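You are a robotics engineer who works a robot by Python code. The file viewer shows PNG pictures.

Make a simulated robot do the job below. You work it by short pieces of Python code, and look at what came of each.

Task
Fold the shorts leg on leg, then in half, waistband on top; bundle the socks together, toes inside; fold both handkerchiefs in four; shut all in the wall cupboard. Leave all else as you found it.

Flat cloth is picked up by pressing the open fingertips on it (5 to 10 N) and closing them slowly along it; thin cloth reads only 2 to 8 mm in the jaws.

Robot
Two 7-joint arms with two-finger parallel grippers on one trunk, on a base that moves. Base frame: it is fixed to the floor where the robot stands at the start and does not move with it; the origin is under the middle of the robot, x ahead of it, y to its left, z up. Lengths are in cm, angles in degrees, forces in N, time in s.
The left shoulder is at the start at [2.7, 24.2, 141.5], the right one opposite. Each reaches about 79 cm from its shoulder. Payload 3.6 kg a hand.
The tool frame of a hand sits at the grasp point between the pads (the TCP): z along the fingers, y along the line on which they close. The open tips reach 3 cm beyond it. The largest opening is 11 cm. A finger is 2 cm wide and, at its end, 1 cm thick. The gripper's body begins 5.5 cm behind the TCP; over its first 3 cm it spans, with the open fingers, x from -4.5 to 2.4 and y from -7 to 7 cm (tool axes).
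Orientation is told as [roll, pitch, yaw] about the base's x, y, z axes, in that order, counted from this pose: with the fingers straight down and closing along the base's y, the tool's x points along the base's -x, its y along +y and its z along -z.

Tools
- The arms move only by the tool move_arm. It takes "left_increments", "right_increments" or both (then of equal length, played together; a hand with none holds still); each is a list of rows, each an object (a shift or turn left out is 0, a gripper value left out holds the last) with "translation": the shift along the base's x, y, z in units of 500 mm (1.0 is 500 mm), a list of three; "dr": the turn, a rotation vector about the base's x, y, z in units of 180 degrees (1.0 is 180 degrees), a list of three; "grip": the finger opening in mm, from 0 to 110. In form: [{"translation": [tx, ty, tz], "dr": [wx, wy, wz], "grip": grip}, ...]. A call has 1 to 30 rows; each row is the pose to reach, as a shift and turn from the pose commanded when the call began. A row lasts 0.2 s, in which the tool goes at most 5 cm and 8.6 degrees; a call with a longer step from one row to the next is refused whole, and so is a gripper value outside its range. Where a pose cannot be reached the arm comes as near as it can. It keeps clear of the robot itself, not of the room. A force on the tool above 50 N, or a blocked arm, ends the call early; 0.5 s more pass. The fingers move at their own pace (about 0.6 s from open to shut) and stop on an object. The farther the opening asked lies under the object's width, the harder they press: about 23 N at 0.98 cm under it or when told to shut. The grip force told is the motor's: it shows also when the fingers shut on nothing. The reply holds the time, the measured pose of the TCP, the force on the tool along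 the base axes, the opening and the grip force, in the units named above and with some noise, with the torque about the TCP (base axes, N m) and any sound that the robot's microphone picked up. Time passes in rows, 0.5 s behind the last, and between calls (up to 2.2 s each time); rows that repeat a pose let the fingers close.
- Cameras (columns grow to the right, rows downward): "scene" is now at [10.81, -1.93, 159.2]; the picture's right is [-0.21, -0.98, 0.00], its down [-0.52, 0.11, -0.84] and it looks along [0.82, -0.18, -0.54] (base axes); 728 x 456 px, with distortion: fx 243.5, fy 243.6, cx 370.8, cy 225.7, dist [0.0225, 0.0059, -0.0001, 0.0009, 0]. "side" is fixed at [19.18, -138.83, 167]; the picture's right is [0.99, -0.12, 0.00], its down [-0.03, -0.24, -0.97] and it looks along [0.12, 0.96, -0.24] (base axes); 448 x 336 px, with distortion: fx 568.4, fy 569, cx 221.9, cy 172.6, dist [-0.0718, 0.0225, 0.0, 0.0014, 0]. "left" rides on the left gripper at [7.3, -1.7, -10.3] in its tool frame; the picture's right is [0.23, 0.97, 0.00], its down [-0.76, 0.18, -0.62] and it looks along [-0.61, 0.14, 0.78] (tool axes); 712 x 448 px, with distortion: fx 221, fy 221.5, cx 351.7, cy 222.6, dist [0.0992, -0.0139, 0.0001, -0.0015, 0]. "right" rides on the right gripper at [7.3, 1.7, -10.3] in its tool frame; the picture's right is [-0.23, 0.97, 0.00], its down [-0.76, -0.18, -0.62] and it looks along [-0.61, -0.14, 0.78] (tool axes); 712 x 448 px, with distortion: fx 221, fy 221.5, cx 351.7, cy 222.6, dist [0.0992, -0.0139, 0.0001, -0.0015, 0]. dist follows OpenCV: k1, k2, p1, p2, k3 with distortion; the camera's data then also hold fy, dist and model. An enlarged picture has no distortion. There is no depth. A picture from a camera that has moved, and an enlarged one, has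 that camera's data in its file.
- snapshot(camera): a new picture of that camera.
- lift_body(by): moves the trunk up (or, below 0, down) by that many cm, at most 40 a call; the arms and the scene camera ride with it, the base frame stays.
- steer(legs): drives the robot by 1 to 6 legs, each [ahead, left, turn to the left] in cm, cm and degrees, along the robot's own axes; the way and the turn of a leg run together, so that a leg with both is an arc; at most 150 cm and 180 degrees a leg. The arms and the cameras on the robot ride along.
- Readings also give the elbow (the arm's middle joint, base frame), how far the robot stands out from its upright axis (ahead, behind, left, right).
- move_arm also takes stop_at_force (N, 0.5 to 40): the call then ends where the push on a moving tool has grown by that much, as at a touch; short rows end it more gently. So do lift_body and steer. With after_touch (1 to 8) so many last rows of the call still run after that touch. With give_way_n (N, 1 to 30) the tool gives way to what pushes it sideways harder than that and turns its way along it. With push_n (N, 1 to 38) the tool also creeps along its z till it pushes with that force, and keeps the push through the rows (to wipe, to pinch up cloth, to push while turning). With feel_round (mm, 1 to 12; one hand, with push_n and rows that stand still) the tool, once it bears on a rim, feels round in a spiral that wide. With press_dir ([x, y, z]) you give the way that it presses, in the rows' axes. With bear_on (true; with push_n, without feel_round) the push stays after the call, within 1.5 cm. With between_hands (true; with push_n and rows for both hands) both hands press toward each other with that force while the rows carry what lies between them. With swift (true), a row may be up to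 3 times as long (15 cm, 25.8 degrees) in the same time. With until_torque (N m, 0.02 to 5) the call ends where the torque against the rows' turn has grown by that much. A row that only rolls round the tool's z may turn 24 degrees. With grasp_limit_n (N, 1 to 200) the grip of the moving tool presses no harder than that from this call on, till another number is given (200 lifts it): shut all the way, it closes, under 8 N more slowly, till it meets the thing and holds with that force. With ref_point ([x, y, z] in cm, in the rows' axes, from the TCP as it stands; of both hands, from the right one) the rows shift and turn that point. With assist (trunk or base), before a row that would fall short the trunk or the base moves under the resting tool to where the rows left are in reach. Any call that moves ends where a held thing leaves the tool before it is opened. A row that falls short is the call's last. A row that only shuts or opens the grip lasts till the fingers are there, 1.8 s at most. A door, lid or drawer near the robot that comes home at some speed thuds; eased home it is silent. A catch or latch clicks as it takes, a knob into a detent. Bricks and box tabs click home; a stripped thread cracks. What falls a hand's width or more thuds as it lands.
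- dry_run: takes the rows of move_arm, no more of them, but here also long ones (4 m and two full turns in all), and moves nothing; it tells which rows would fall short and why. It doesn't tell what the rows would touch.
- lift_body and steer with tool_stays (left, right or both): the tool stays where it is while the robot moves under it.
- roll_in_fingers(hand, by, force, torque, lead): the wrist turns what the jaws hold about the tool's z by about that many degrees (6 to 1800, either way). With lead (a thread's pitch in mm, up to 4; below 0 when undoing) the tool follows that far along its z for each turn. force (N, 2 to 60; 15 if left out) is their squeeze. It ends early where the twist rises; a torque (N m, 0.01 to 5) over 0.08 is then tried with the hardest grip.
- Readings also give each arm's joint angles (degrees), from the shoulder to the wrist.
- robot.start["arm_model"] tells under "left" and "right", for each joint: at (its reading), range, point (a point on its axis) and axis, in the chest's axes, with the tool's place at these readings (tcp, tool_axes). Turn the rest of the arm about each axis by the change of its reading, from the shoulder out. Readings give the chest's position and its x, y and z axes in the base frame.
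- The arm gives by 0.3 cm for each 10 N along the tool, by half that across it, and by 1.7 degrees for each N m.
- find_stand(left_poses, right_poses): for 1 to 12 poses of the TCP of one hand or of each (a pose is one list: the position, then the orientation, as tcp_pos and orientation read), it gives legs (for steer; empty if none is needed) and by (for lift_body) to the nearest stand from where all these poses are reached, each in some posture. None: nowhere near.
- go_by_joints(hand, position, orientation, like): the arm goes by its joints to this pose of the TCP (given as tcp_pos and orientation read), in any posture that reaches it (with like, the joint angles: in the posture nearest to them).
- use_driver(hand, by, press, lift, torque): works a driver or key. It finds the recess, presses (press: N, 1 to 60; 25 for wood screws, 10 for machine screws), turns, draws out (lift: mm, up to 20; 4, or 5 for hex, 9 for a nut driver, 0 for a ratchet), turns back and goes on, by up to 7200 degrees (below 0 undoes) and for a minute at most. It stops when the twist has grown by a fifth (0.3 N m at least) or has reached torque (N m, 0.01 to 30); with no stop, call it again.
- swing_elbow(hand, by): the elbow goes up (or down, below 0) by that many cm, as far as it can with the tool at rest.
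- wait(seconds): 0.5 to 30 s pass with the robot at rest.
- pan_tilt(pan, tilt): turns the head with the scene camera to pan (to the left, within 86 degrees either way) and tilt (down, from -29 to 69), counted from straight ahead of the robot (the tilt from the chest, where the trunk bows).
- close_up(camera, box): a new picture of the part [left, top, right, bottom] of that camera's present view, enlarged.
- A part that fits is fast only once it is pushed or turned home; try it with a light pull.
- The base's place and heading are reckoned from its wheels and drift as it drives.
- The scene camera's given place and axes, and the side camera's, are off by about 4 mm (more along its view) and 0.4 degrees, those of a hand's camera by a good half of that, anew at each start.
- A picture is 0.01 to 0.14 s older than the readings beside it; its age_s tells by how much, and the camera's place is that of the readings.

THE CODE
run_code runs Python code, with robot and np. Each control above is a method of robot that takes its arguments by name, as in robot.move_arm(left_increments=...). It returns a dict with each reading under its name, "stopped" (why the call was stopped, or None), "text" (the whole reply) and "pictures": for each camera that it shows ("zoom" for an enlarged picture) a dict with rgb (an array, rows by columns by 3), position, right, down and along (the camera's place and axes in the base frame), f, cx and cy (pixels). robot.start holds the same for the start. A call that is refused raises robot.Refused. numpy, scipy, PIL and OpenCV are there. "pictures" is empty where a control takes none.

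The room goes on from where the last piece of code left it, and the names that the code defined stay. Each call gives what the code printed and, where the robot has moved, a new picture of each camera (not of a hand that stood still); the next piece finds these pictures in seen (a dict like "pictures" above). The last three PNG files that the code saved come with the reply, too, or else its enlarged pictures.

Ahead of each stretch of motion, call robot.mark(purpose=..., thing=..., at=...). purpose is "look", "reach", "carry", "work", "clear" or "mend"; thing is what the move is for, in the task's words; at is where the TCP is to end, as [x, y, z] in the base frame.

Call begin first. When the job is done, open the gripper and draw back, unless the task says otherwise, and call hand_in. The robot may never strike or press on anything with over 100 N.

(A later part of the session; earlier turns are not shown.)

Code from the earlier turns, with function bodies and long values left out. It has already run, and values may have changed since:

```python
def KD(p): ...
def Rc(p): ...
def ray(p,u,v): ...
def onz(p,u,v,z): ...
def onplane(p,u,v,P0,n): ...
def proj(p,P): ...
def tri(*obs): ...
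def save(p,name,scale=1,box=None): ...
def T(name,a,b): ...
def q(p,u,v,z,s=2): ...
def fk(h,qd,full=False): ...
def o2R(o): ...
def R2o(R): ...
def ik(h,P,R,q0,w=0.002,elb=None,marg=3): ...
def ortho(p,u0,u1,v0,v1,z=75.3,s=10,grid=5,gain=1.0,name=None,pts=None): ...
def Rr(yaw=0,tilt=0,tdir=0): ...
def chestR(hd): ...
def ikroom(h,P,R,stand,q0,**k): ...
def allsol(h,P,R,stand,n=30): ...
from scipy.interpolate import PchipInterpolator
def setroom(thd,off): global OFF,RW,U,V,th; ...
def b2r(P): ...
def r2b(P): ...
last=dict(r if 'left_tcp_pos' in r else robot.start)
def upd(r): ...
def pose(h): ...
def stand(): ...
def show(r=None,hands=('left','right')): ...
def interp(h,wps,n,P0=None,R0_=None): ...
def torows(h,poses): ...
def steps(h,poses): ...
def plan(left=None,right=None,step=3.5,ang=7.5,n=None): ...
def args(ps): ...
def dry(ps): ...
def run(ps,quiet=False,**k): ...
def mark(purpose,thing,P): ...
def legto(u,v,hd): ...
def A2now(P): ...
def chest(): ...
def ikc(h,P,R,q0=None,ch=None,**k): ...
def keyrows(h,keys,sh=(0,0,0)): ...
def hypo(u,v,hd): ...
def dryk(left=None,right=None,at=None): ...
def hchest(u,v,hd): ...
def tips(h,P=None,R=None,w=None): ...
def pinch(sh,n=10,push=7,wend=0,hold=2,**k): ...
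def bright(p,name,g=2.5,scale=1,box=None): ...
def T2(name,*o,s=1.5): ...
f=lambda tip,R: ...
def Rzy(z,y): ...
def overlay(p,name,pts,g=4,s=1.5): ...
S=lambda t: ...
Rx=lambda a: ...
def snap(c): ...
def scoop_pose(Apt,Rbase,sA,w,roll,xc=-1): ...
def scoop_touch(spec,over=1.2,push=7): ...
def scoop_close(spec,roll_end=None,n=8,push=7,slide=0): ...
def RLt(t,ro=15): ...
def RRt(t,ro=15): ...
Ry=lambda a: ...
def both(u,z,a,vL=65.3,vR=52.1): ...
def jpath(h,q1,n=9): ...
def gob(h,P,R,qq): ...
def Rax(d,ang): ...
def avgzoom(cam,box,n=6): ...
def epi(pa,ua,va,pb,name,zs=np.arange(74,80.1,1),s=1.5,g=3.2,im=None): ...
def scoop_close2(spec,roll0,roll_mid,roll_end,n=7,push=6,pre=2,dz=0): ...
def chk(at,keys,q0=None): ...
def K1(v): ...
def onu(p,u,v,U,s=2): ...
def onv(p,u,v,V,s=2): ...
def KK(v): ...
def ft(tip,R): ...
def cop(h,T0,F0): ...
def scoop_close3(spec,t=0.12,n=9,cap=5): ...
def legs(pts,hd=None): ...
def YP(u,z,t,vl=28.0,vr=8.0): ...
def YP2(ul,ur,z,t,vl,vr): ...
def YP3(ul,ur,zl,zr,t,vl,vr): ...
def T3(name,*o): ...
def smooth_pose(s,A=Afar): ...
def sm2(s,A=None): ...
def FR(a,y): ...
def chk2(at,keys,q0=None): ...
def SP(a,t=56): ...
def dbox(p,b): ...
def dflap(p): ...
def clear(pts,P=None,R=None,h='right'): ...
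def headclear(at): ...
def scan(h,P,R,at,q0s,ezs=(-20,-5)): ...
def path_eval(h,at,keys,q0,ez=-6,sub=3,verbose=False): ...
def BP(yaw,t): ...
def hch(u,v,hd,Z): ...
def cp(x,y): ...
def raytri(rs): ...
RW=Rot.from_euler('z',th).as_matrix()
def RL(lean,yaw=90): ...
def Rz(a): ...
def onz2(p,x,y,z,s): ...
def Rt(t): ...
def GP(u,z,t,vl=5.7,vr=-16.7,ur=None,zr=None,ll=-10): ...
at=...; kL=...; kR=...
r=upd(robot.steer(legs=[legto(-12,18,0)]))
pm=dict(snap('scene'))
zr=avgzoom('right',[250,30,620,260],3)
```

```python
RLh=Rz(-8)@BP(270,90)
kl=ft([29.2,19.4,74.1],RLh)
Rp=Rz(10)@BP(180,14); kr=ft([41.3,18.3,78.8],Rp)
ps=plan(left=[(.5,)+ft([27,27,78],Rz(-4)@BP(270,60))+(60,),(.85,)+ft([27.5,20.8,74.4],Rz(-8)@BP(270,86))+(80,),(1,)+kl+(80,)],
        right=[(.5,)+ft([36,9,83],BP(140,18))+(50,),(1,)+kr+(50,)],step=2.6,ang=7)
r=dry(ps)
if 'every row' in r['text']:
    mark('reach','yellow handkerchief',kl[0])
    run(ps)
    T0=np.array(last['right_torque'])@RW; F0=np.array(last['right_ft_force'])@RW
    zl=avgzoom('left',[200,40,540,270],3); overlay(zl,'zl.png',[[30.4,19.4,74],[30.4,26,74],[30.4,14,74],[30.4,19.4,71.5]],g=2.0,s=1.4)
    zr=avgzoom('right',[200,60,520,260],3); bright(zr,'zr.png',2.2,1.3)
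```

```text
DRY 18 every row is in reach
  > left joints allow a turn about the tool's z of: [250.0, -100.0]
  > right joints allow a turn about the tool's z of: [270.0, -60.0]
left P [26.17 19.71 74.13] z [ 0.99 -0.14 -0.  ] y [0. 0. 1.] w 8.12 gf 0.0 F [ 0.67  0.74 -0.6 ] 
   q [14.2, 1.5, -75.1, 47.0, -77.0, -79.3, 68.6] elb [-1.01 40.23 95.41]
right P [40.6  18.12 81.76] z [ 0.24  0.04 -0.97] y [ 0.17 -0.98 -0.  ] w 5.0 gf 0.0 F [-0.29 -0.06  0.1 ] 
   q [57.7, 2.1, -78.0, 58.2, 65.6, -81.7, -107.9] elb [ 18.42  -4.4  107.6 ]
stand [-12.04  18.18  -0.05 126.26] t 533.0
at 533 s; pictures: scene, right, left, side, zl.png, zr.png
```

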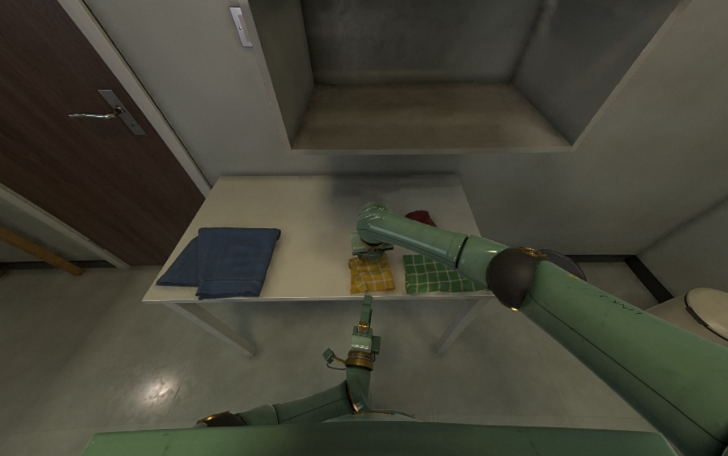

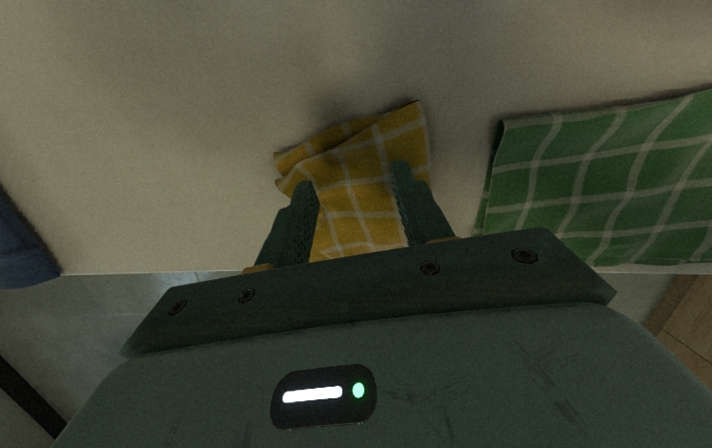

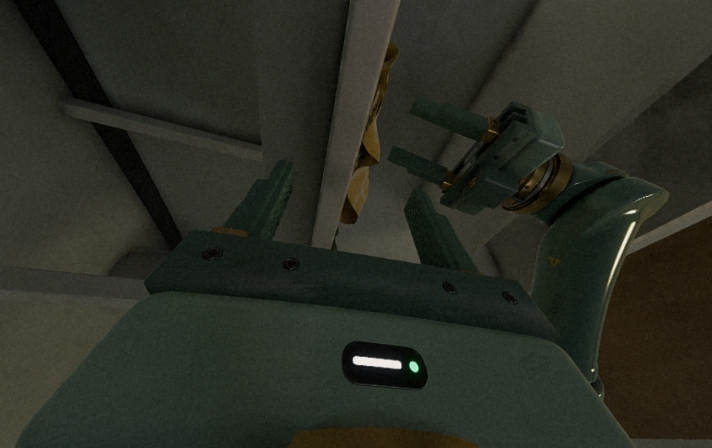

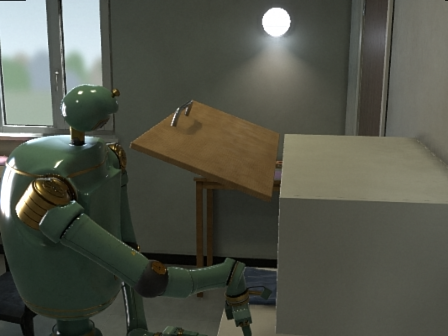

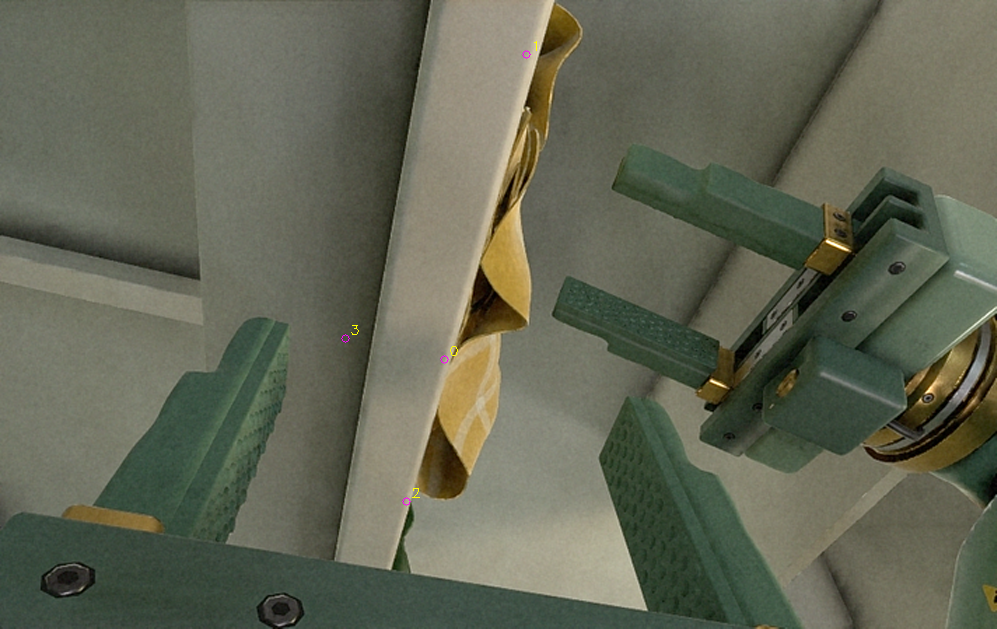

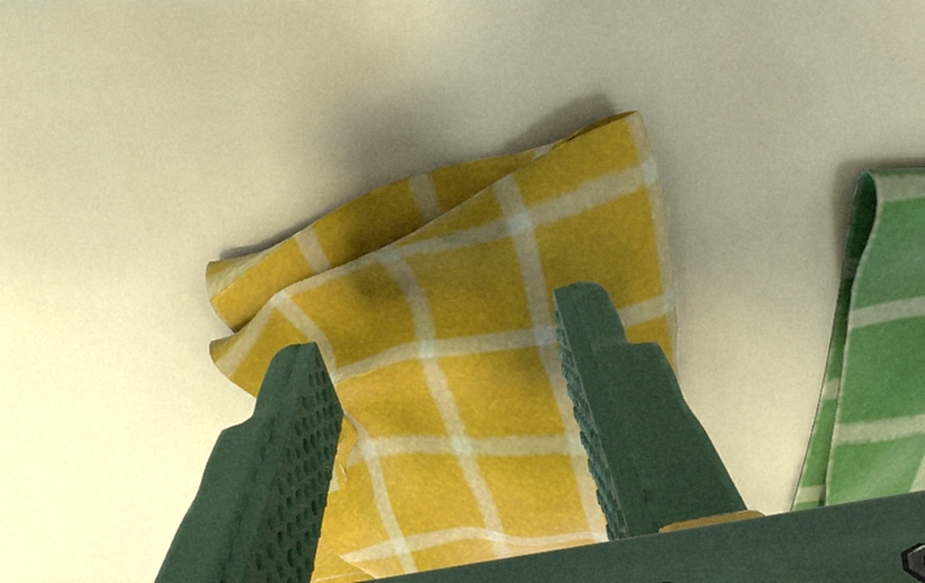

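```python
print(pose('left')); print(pose('right')); print(stand())
```

```text
(array([26.17, 19.71, 74.13]), array([[ 0.14,  0.  ,  0.99],
       [ 0.99,  0.  , -0.14],
       [-0.  ,  1.  , -0.  ]]))
(array([40.6 , 18.12, 81.76]), array([[ 0.96,  0.17,  0.24],
       [ 0.17, -0.98,  0.04],
       [ 0.24, -0.  , -0.97]]))
(np.float64(-12.044811268624157), np.float64(18.179692300624815), np.float64(-0.05000000000000071), 126.26)
at 533 s; pictures: none, as the robot has not moved
```

```python
pS=snap('scene'); pL=snap('left'); pR=snap('right')
bright(pS,'a.png',1.6,1.6); bright(pL,'b.png',2.0,1.5); bright(pR,'c.png',2.0,1.5)
```

```text
at 533 s; pictures: a.png, b.png, c.png
```

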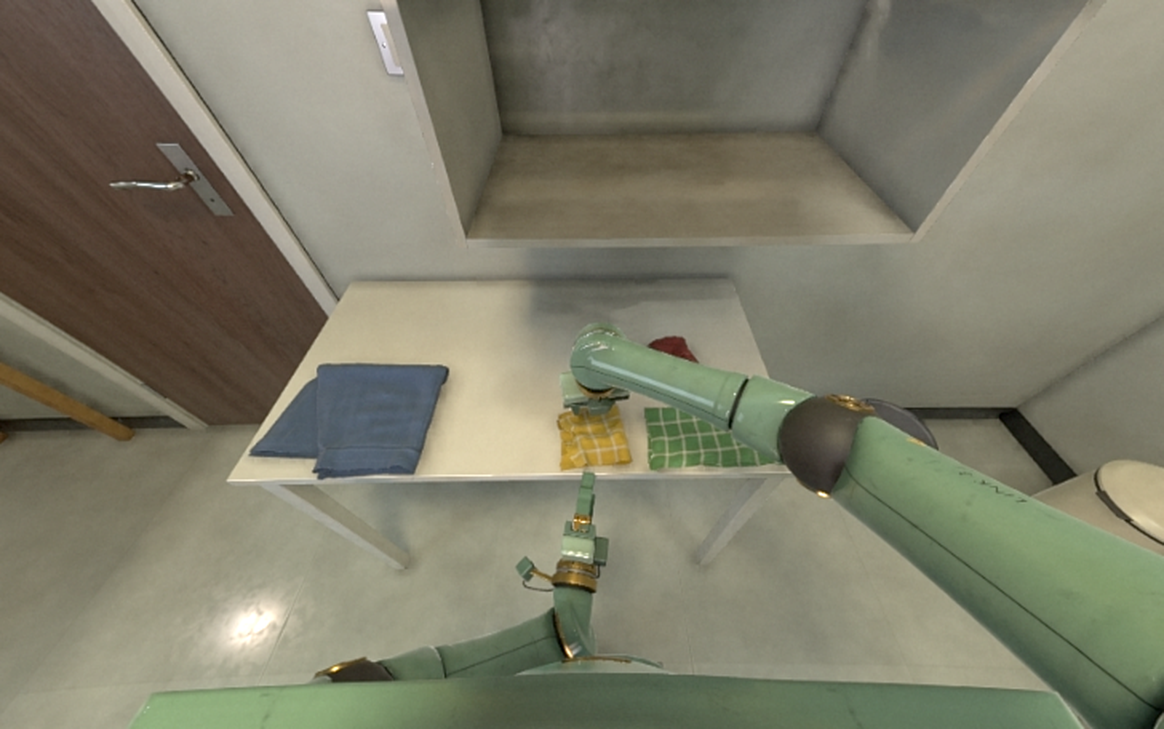

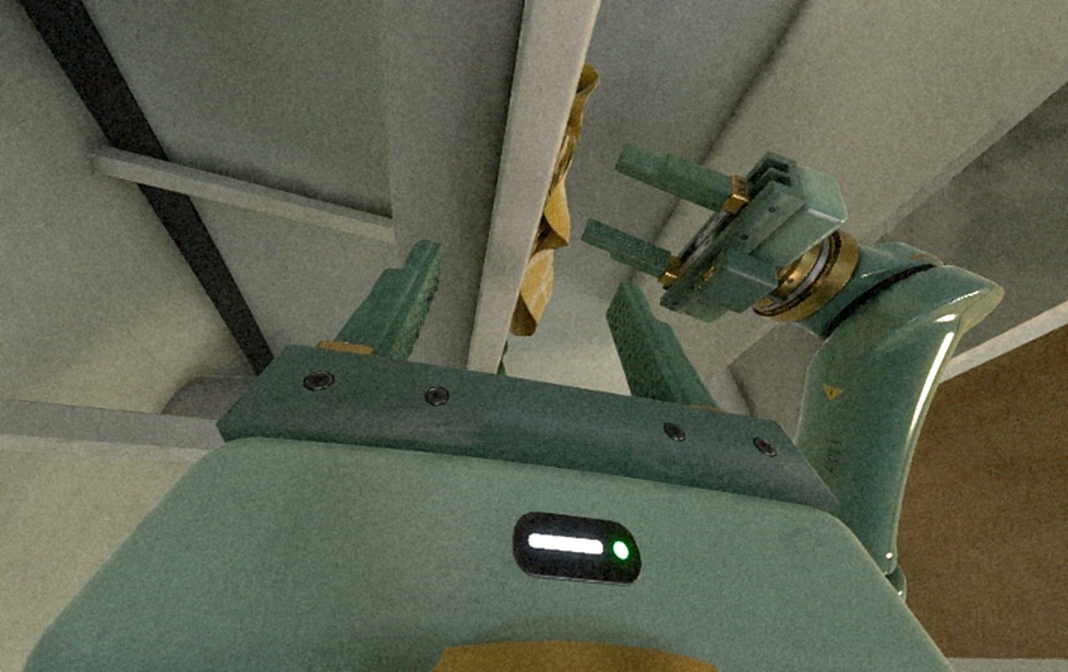

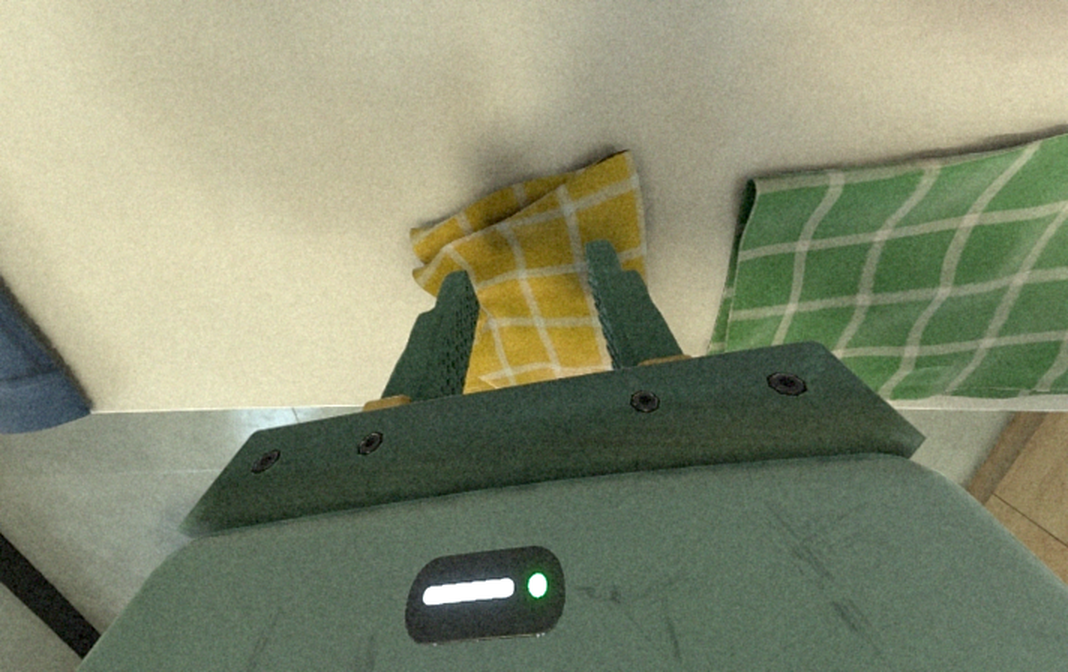

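```python
P,R=pose('right'); 
mark('reach','yellow handkerchief',ft([41.3,18.3,74.3],Rp)[0])
ps=plan(right=[(1,ft([41.3,18.3,75.6],Rp)[0],Rp,50)],n=2)
run(ps,quiet=True)
r=run(plan(right=[(1,ft([41.3,18.3,73.9],Rp)[0],Rp)],n=3),stop_at_force=3)
P,R=pose('right'); print('tip',P+3*R[:,2]); cop('right',T0,F0)
pL=snap('left'); bright(pL,'b.png',2.0,2.5,box=None)
```

```text
STOPPED: stopped in row 3 (right hand): the force on the tool changed by as much as was asked; the commanded pose now lies on the row's line, as far along as the tool got
  > right joints allow a turn about the tool's z of: [290.0, -60.0]
  > stopped in row 3 (right hand): the force on the tool changed by as much as was asked; the commanded pose now lies on the row's line, as far along as the tool got
right P [40.58 18.15 76.94] z [ 0.24  0.04 -0.97] y [ 0.17 -0.98  0.  ] w 5.0 gf 0.0 F [-0.55 -0.31  2.  ] 
   q [55.1, -3.1, -79.1, 44.6, 61.7, -71.0, -115.8] elb [ 17.28  -1.64 106.59]
stand [-12.05  18.19  -0.05 126.26] t 535.3
tip [41.29 18.27 74.03]
F [-0.26 -0.25  1.9 ] T [-0.06 -0.   -0.01] cop u,v 0.48 -2.8
at 535 s; pictures: scene, right, side, b.png
```

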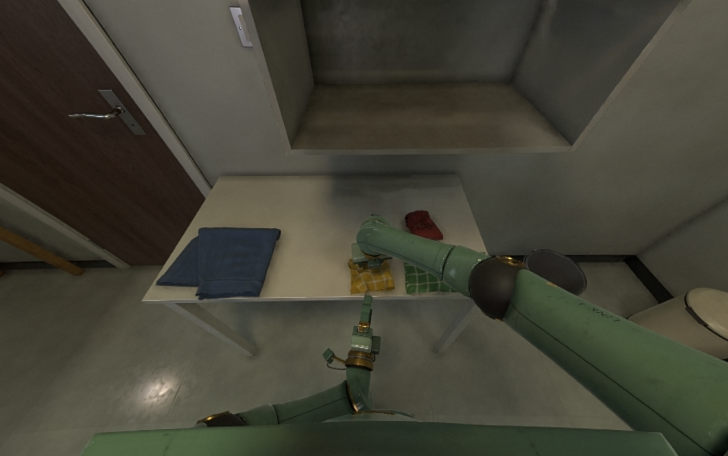

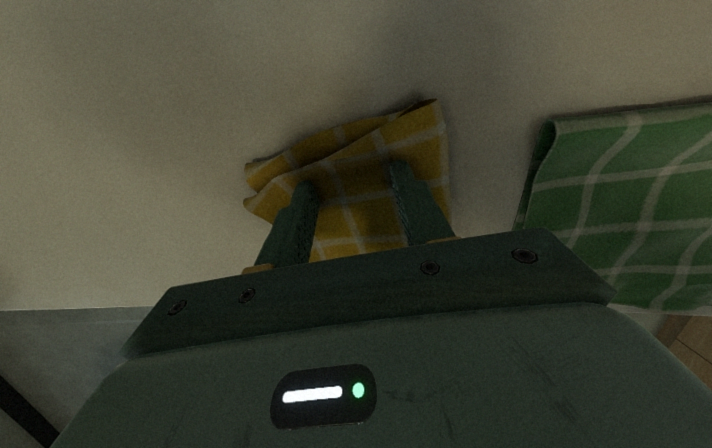

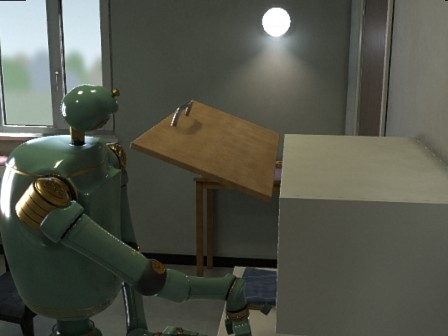

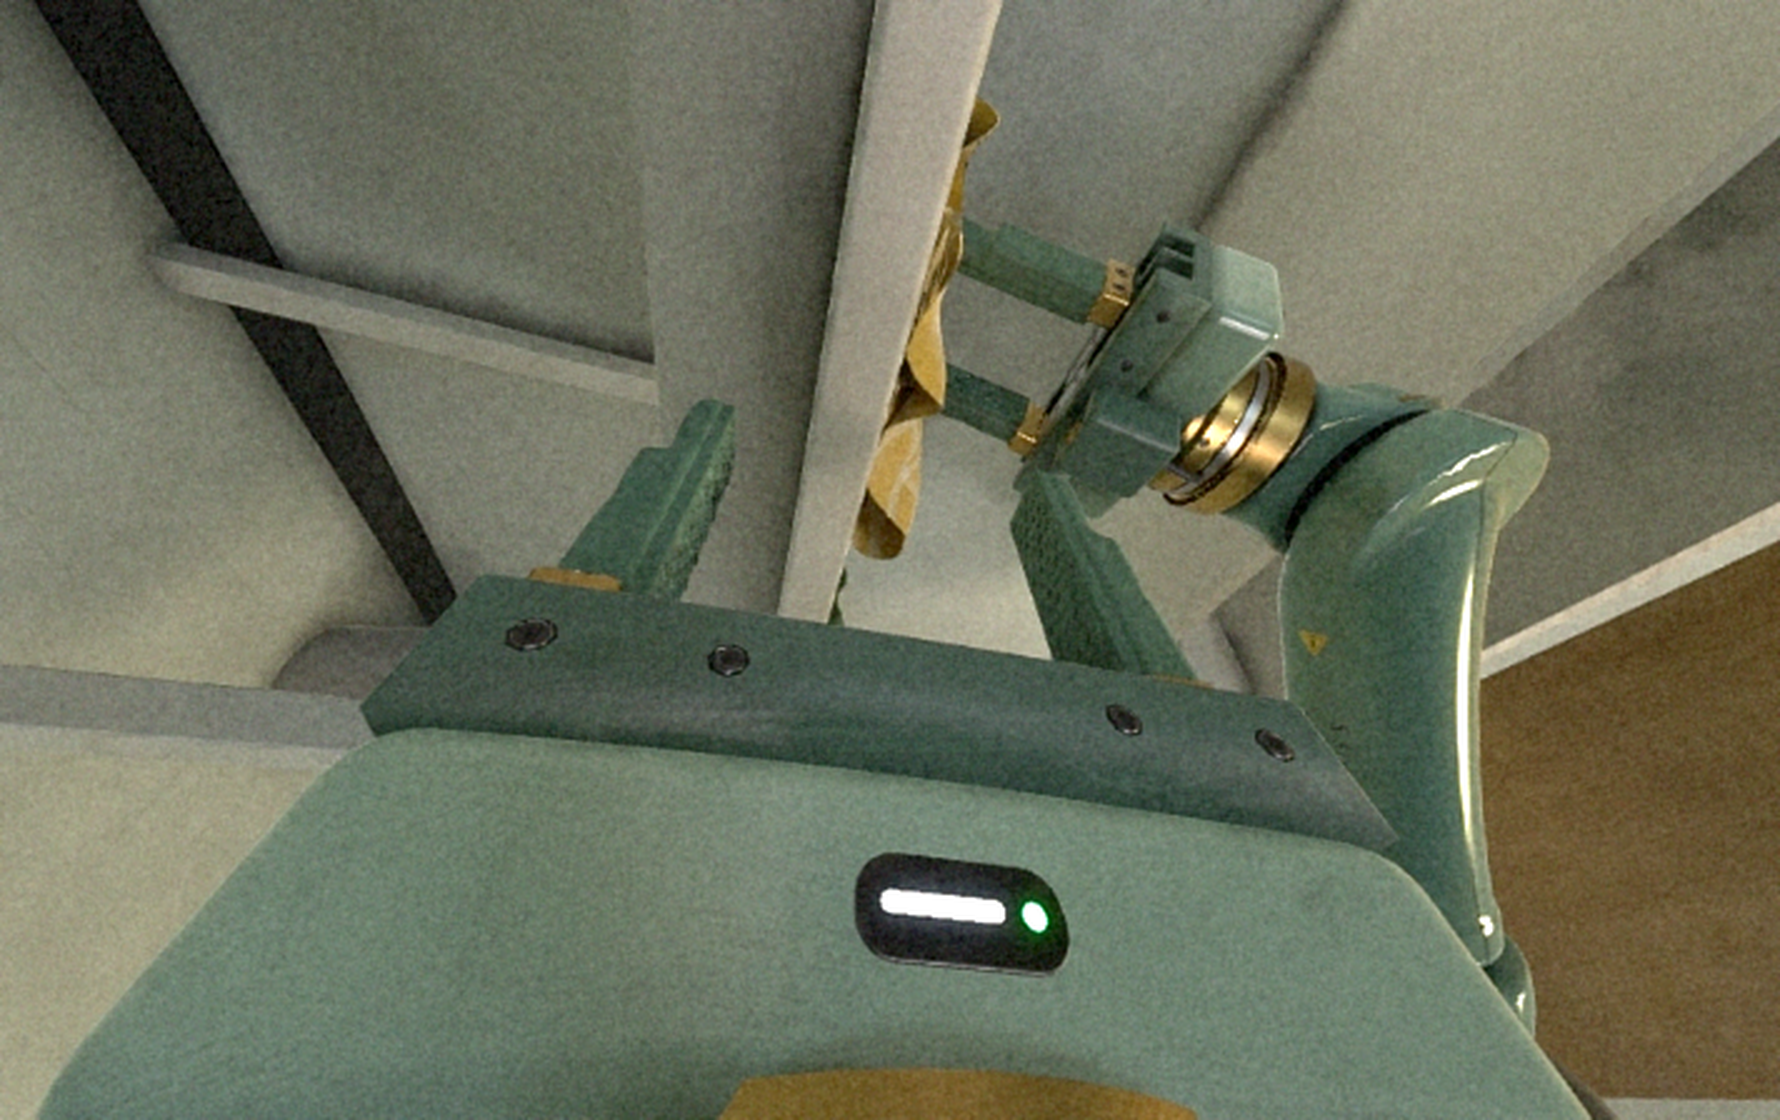

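```python
P,R=pose('right'); tip=P+3*R[:,2]
R1=Rx(-0.8)@R
R2=Rz(-8)@R1
tip2=tip+[-6.3,0.6,0]
mark('work','yellow handkerchief',ft(tip2,R2)[0])
ps=plan(right=[(0.2,ft(tip,R1)[0],R1),(1,ft(tip2,R2)[0],R2)],n=10)
r=run(ps,push_n=4,press_dir=[0,0,-1],bear_on=True)
P,R=pose('right'); print('tip',P+3*R[:,2]); cop('right',T0,F0)
pL=snap('left'); bright(pL,'b.png',2.0,2)
z=avgzoom('scene',[320,240,420,330],3); bright(z,'a.png',1.8,1.2)
```

```text
> right joints allow a turn about the tool's z of: [180.0, -90.0]
right P [34.43 18.96 77.04] z [ 0.24 -0.01 -0.97] y [ 0.04 -1.    0.02] w 5.0 gf 0.0 F [ 0.74 -0.16  3.6 ] 
   q [49.9, 2.4, -81.0, 64.1, 57.0, -84.1, -90.9] elb [ 15.6   -4.52 104.31]
stand [-12.05  18.19  -0.05 126.26] t 537.7
tip [35.16 18.94 74.13]
F [ 1.04 -0.11  3.5 ] T [ 0.05 -0.04 -0.02] cop u,v 0.3 1.48
at 539 s; pictures: scene, right, side, b.png, a.png
```

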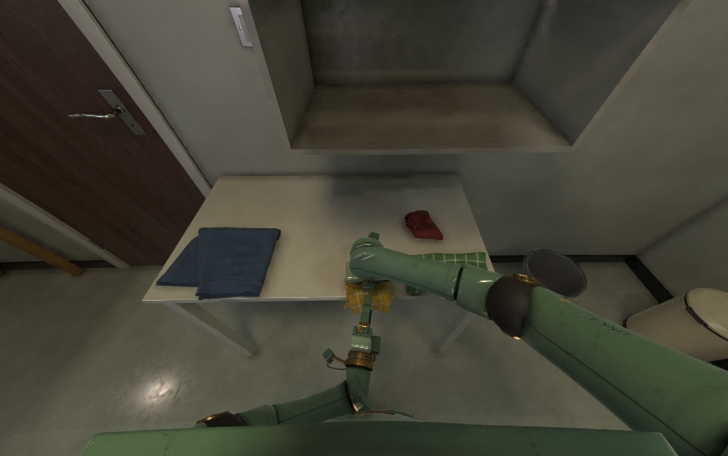

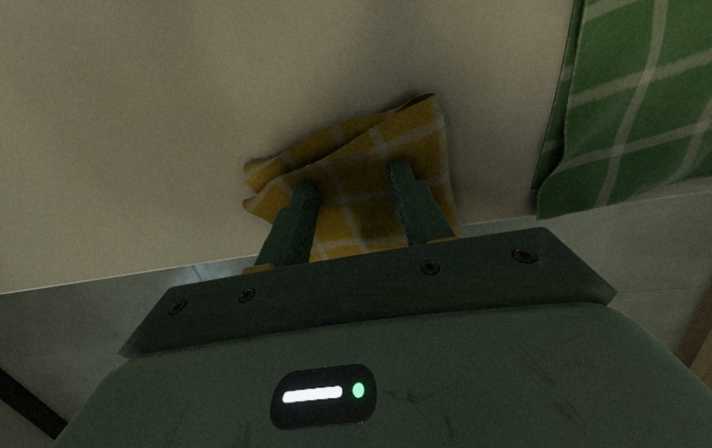

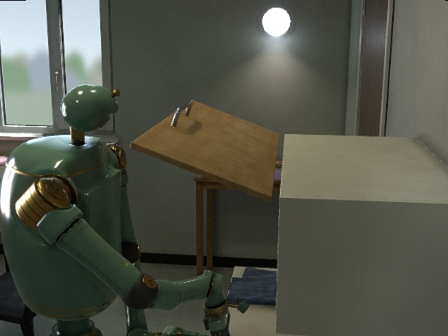

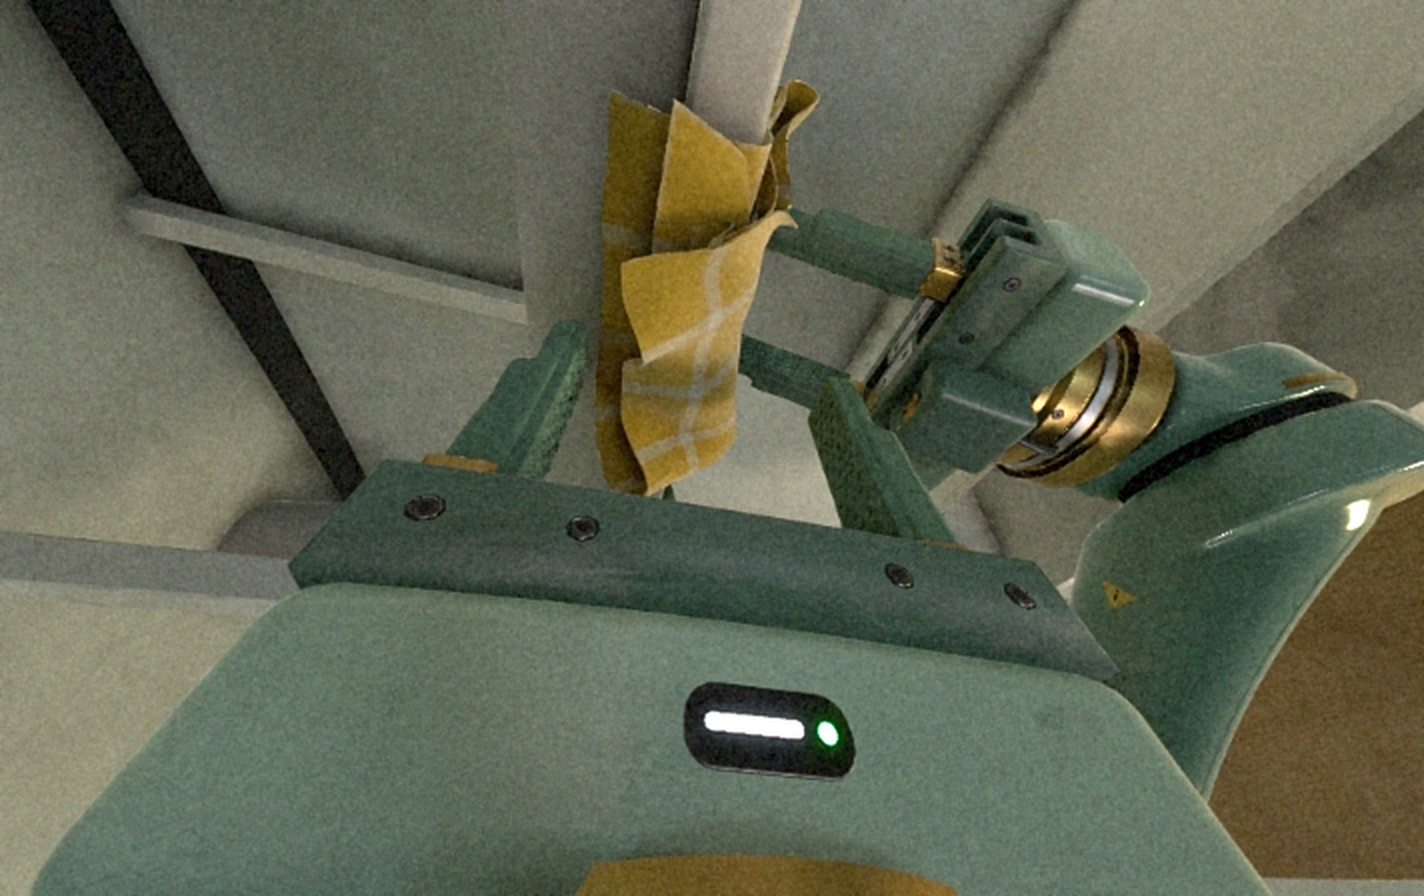

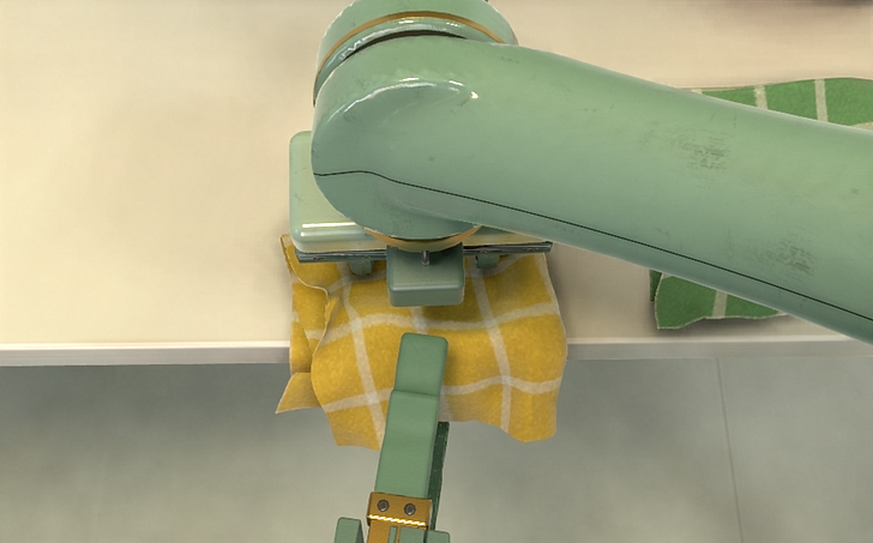

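```python
zL=avgzoom('left',[270,20,430,270],4); bright(zL,'b.png',2.2,1.3)
zS=avgzoom('scene',[335,270,405,325],4); bright(zS,'a.png',2.0,1.3)
T3('A',(pL,675,100,2),(z,277,412,1.2))
T3('B',(pL,622,262,2),(z,335,443,1.2))
T3('C',(pL,612,92,2),(z,277,412,1.2))
def ray(p,x,y,s,us):
    a=q(p,x,y,60,s); c=b2r(p['position']); d=a-c
    if d[0]<0: d=-d
    for u in us: print(np.round(c+d*(u-c[0])/d[0],1),end=' ')
    print()
for xy in [(612,92),(603,230),(598,400),(597,450)]:
    print(xy); ray(pL,*xy,2,[26,27,28,29,30])
```

```text
A [28.1 26.1 72. ] [0.28, 0.28]
B [26.92 23.29 71.35] [0.27, 0.27]
C [28.53 26.04 70.77] [0.07, 0.07]
(612, 92)
Traceback (most recent call last):
  File "code233", line 12, in <module>
    print(xy); ray(pL,*xy,2,[26,27,28,29,30])
               ~~~^^^^^^^^^^^^^^^^^^^^^^^^^^^
  File "code233", line 7, in ray
    a=q(p,x,y,60,s); c=b2r(p['position']); d=a-c
  File "code5", line 2, in q
    def q(p,u,v,z,s=2): return b2r(onz(p,(u+.5)/s-.5,(v+.5)/s-.5,z))
                                   ~~~^^^^^^^^^^^^^^^^^^^^^^^^^^^^^
  File "code2", line 17, in onz
    o,r=ray(p,u,v); return o+r*(z-o[2])/r[2]
        ~~~^^^^^^^
TypeError: ray() missing 2 required positional arguments: 's' and 'us'
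at 539 s; pictures: b.png, a.png
```

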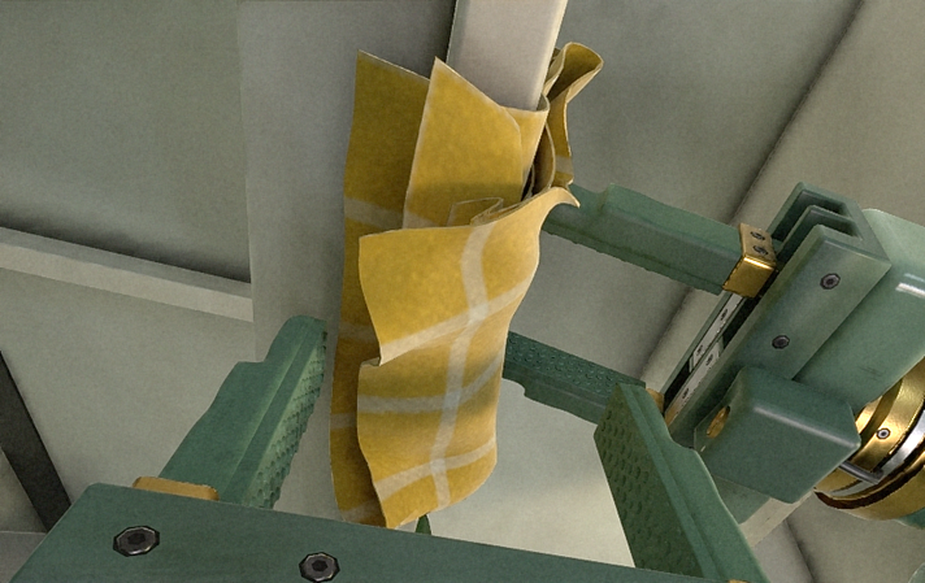

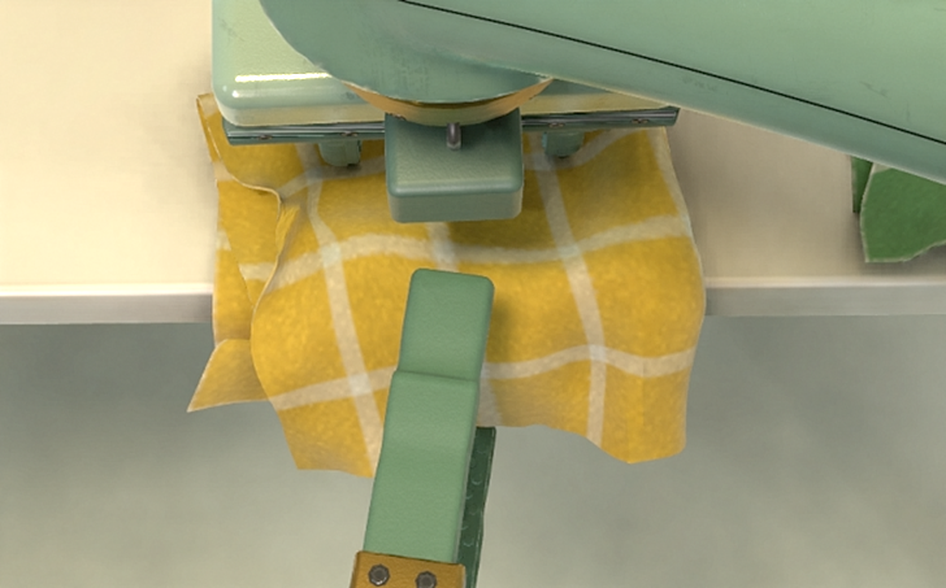

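```python
import linecache
src=''.join(linecache.getlines('code2')); 
i=src.find('def ray'); j=src.find('def ',i+5); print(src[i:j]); exec(src[i:j])
def rayu(p,x,y,s,us):
    o,d=ray(p,(x+.5)/s-.5,(y+.5)/s-.5); c=b2r(o); d=b2r(o+d)-c
    print((x,y),*[np.round(c+d*(u-c[0])/d[0],1) for u in us])
for xy in [(358,52),(343,220),(335,350),(331,420),(332,490)]: rayu(zL,*xy,1.3,[29,29.5,30,30.5])
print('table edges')
for xy in [(456,2),(447,58),(568,2),(543,95)]: rayu(zL,*xy,1.3,[30,30.5,31])
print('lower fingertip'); 
P,R=pose('left')
pts=[P+R@np.array([x,-4,3.]) for x in (-1,1)]+[P+R@np.array([x,4,3.]) for x in (-1,1)]
print(np.array(pts)); print(proj(zL,r2b(np.array(pts)))*1.3)
print(proj(zS,r2b(np.array(pts)))*1.3)
for xy in [(100,290),(800,279)]: print(q(zS,*xy,74.1,1.3))
```

```text
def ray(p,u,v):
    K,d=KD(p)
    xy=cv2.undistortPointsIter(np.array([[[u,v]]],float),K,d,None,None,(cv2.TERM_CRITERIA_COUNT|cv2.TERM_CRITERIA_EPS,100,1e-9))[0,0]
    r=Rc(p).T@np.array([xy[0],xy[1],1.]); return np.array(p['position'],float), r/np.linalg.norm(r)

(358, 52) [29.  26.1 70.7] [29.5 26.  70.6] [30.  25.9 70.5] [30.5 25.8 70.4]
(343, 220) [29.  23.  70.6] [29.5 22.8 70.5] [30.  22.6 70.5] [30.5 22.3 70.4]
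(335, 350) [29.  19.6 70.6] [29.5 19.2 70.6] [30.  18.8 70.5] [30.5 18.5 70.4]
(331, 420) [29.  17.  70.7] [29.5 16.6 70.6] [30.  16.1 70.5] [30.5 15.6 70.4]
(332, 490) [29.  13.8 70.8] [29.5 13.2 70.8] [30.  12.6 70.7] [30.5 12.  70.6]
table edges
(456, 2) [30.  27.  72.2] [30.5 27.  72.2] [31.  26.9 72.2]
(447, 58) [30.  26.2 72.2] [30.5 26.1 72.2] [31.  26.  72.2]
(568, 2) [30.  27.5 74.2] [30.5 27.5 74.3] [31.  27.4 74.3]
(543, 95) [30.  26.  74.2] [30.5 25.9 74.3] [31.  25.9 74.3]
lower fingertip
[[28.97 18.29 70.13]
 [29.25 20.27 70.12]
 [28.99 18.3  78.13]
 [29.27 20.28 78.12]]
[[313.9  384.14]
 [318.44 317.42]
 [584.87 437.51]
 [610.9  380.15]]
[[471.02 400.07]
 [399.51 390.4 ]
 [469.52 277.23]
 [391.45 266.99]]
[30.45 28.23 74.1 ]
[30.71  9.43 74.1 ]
at 539 s; pictures: none, as the robot has not moved
```

```python
PL_,RL_=pose('left'); PR_,RR_=pose('right')
def lp(tipu,padz,w,v=19.2,R=None):
    R=RLh if R is None else R
    # TCP so that the lower pad's tip is at (tipu,v,padz)
    return np.array([tipu,v,padz])-R@np.array([0,-w/20,3.])
mark('reach','yellow handkerchief',lp(30.3,74.2,0))
ps=plan(left=[(0.4,lp(29.6,68.8,84,19.3),RLh,84),(1,lp(33.6,68.8,84,18.8),RLh,84)],right=[(0.6,PR_+[-1,0,-0.03],RR_),(1,PR_+[-1,0,-0.03],RR_)],n=6)
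r=run(ps)
zL=avgzoom('left',[230,20,450,300],3); bright(zL,'b.png',2.2,1.5)
```

```text
> left joints allow a turn about the tool's z of: [0.0, -20.0]
  > right joints allow a turn about the tool's z of: [180.0, -90.0]
left P [30.47 19.28 73.  ] z [ 0.99 -0.14 -0.  ] y [0. 0. 1.] w 8.43 gf 0.1 F [-2.76  0.59 -1.2 ] 
   q [26.6, -7.1, -100.0, 26.9, -50.9, -85.6, 82.2] elb [ 3.98 35.51 97.5 ]
right P [33.33 18.91 77.04] z [ 0.25 -0.01 -0.97] y [ 0.04 -1.    0.02] w 5.0 gf 0.0 F [ 1.16 -0.19  6.  ] 
   q [49.0, 3.6, -81.3, 67.2, 56.4, -85.3, -88.7] elb [ 15.24  -5.21 103.9 ]
stand [-12.05  18.19  -0.05 126.27] t 541.3
at 542 s; pictures: scene, right, left, side, b.png
```

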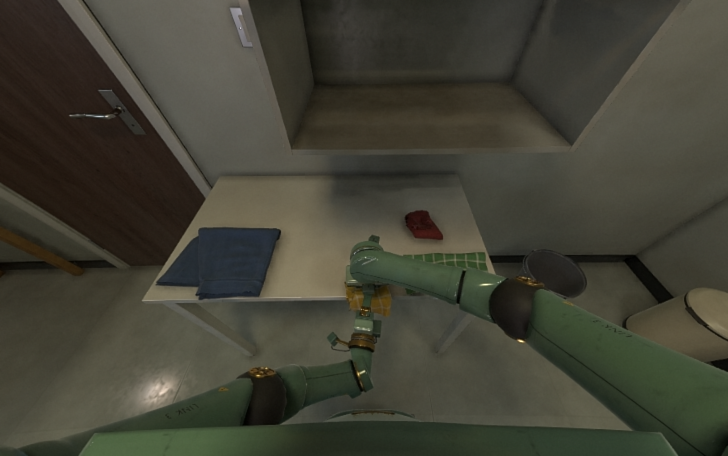

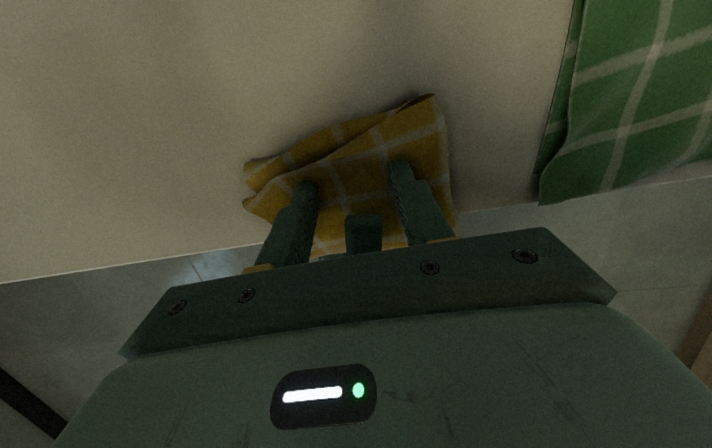

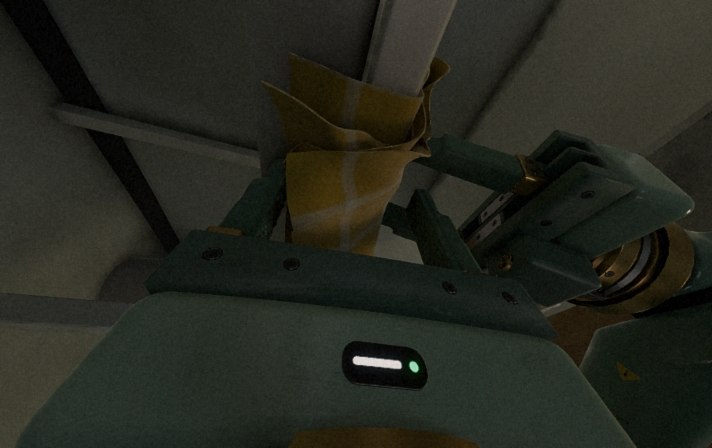

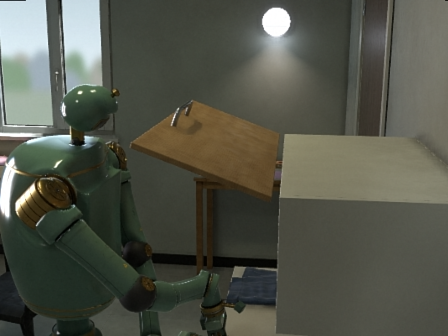

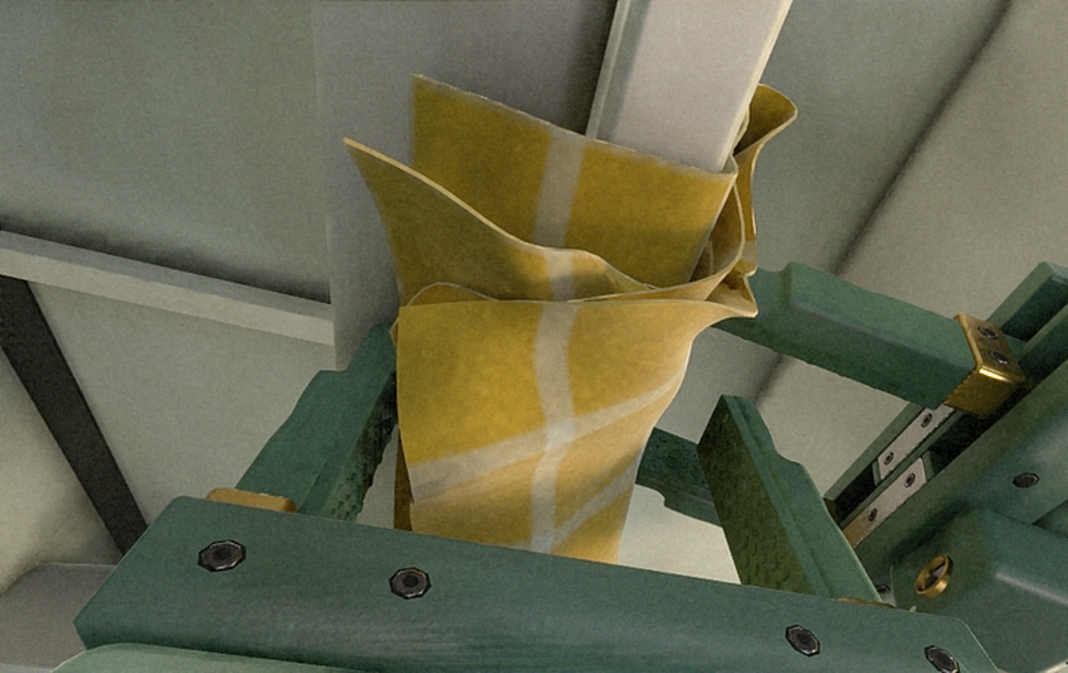

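```python
K=np.array([(33.45,68.8,84),(33.3,69.7,72),(32.0,69.9,68),(30.7,70.7,60),(30.0,71.6,50),(29.7,72.7,38),(29.6,73.6,26),(29.6,74.2,14)])
fK=PchipInterpolator(np.arange(len(K)),K,axis=0)
rows=[]
for t in np.linspace(0,7,13)[1:]:
    u_,z_,w_=fK(t); rows.append((lp(u_,z_,w_,19.35-0.14*(u_-29.6)),RLh,w_))
rows+= [(lp(29.6,74.5,0,19.35),RLh,0)]*3
r=run({'left':rows})
show(None,('right',))
zL=avgzoom('left',[230,20,450,300],3); bright(zL,'b.png',2.2,1.5)
zS=avgzoom('scene',[335,265,405,325],4); bright(zS,'a.png',2.0,1.3)
```

```text
> left joints allow a turn about the tool's z of: [270.0, -100.0]
left P [26.74 19.74 74.49] z [ 0.99 -0.14 -0.  ] y [ 0.   -0.01  1.  ] w 0.35 gf 5.5 F [ 0.05  0.82 -0.6 ] 
   q [24.2, 2.5, -97.8, 48.0, -49.4, -91.6, 72.3] elb [ 3.18 40.65 96.39]
stand [-12.04  18.19  -0.05 126.27] t 550.4
right P [33.34 18.92 77.04] z [ 0.24 -0.01 -0.97] y [ 0.04 -1.    0.02] w 5.0 gf 0.1 F [1.12 0.01 6.2 ] 
   q [49.0, 3.6, -81.3, 67.2, 56.4, -85.4, -88.7] elb [ 15.24  -5.21 103.9 ]
stand [-12.04  18.19  -0.05 126.27] t 550.4
at 550 s; pictures: scene, left, side, b.png, a.png
```

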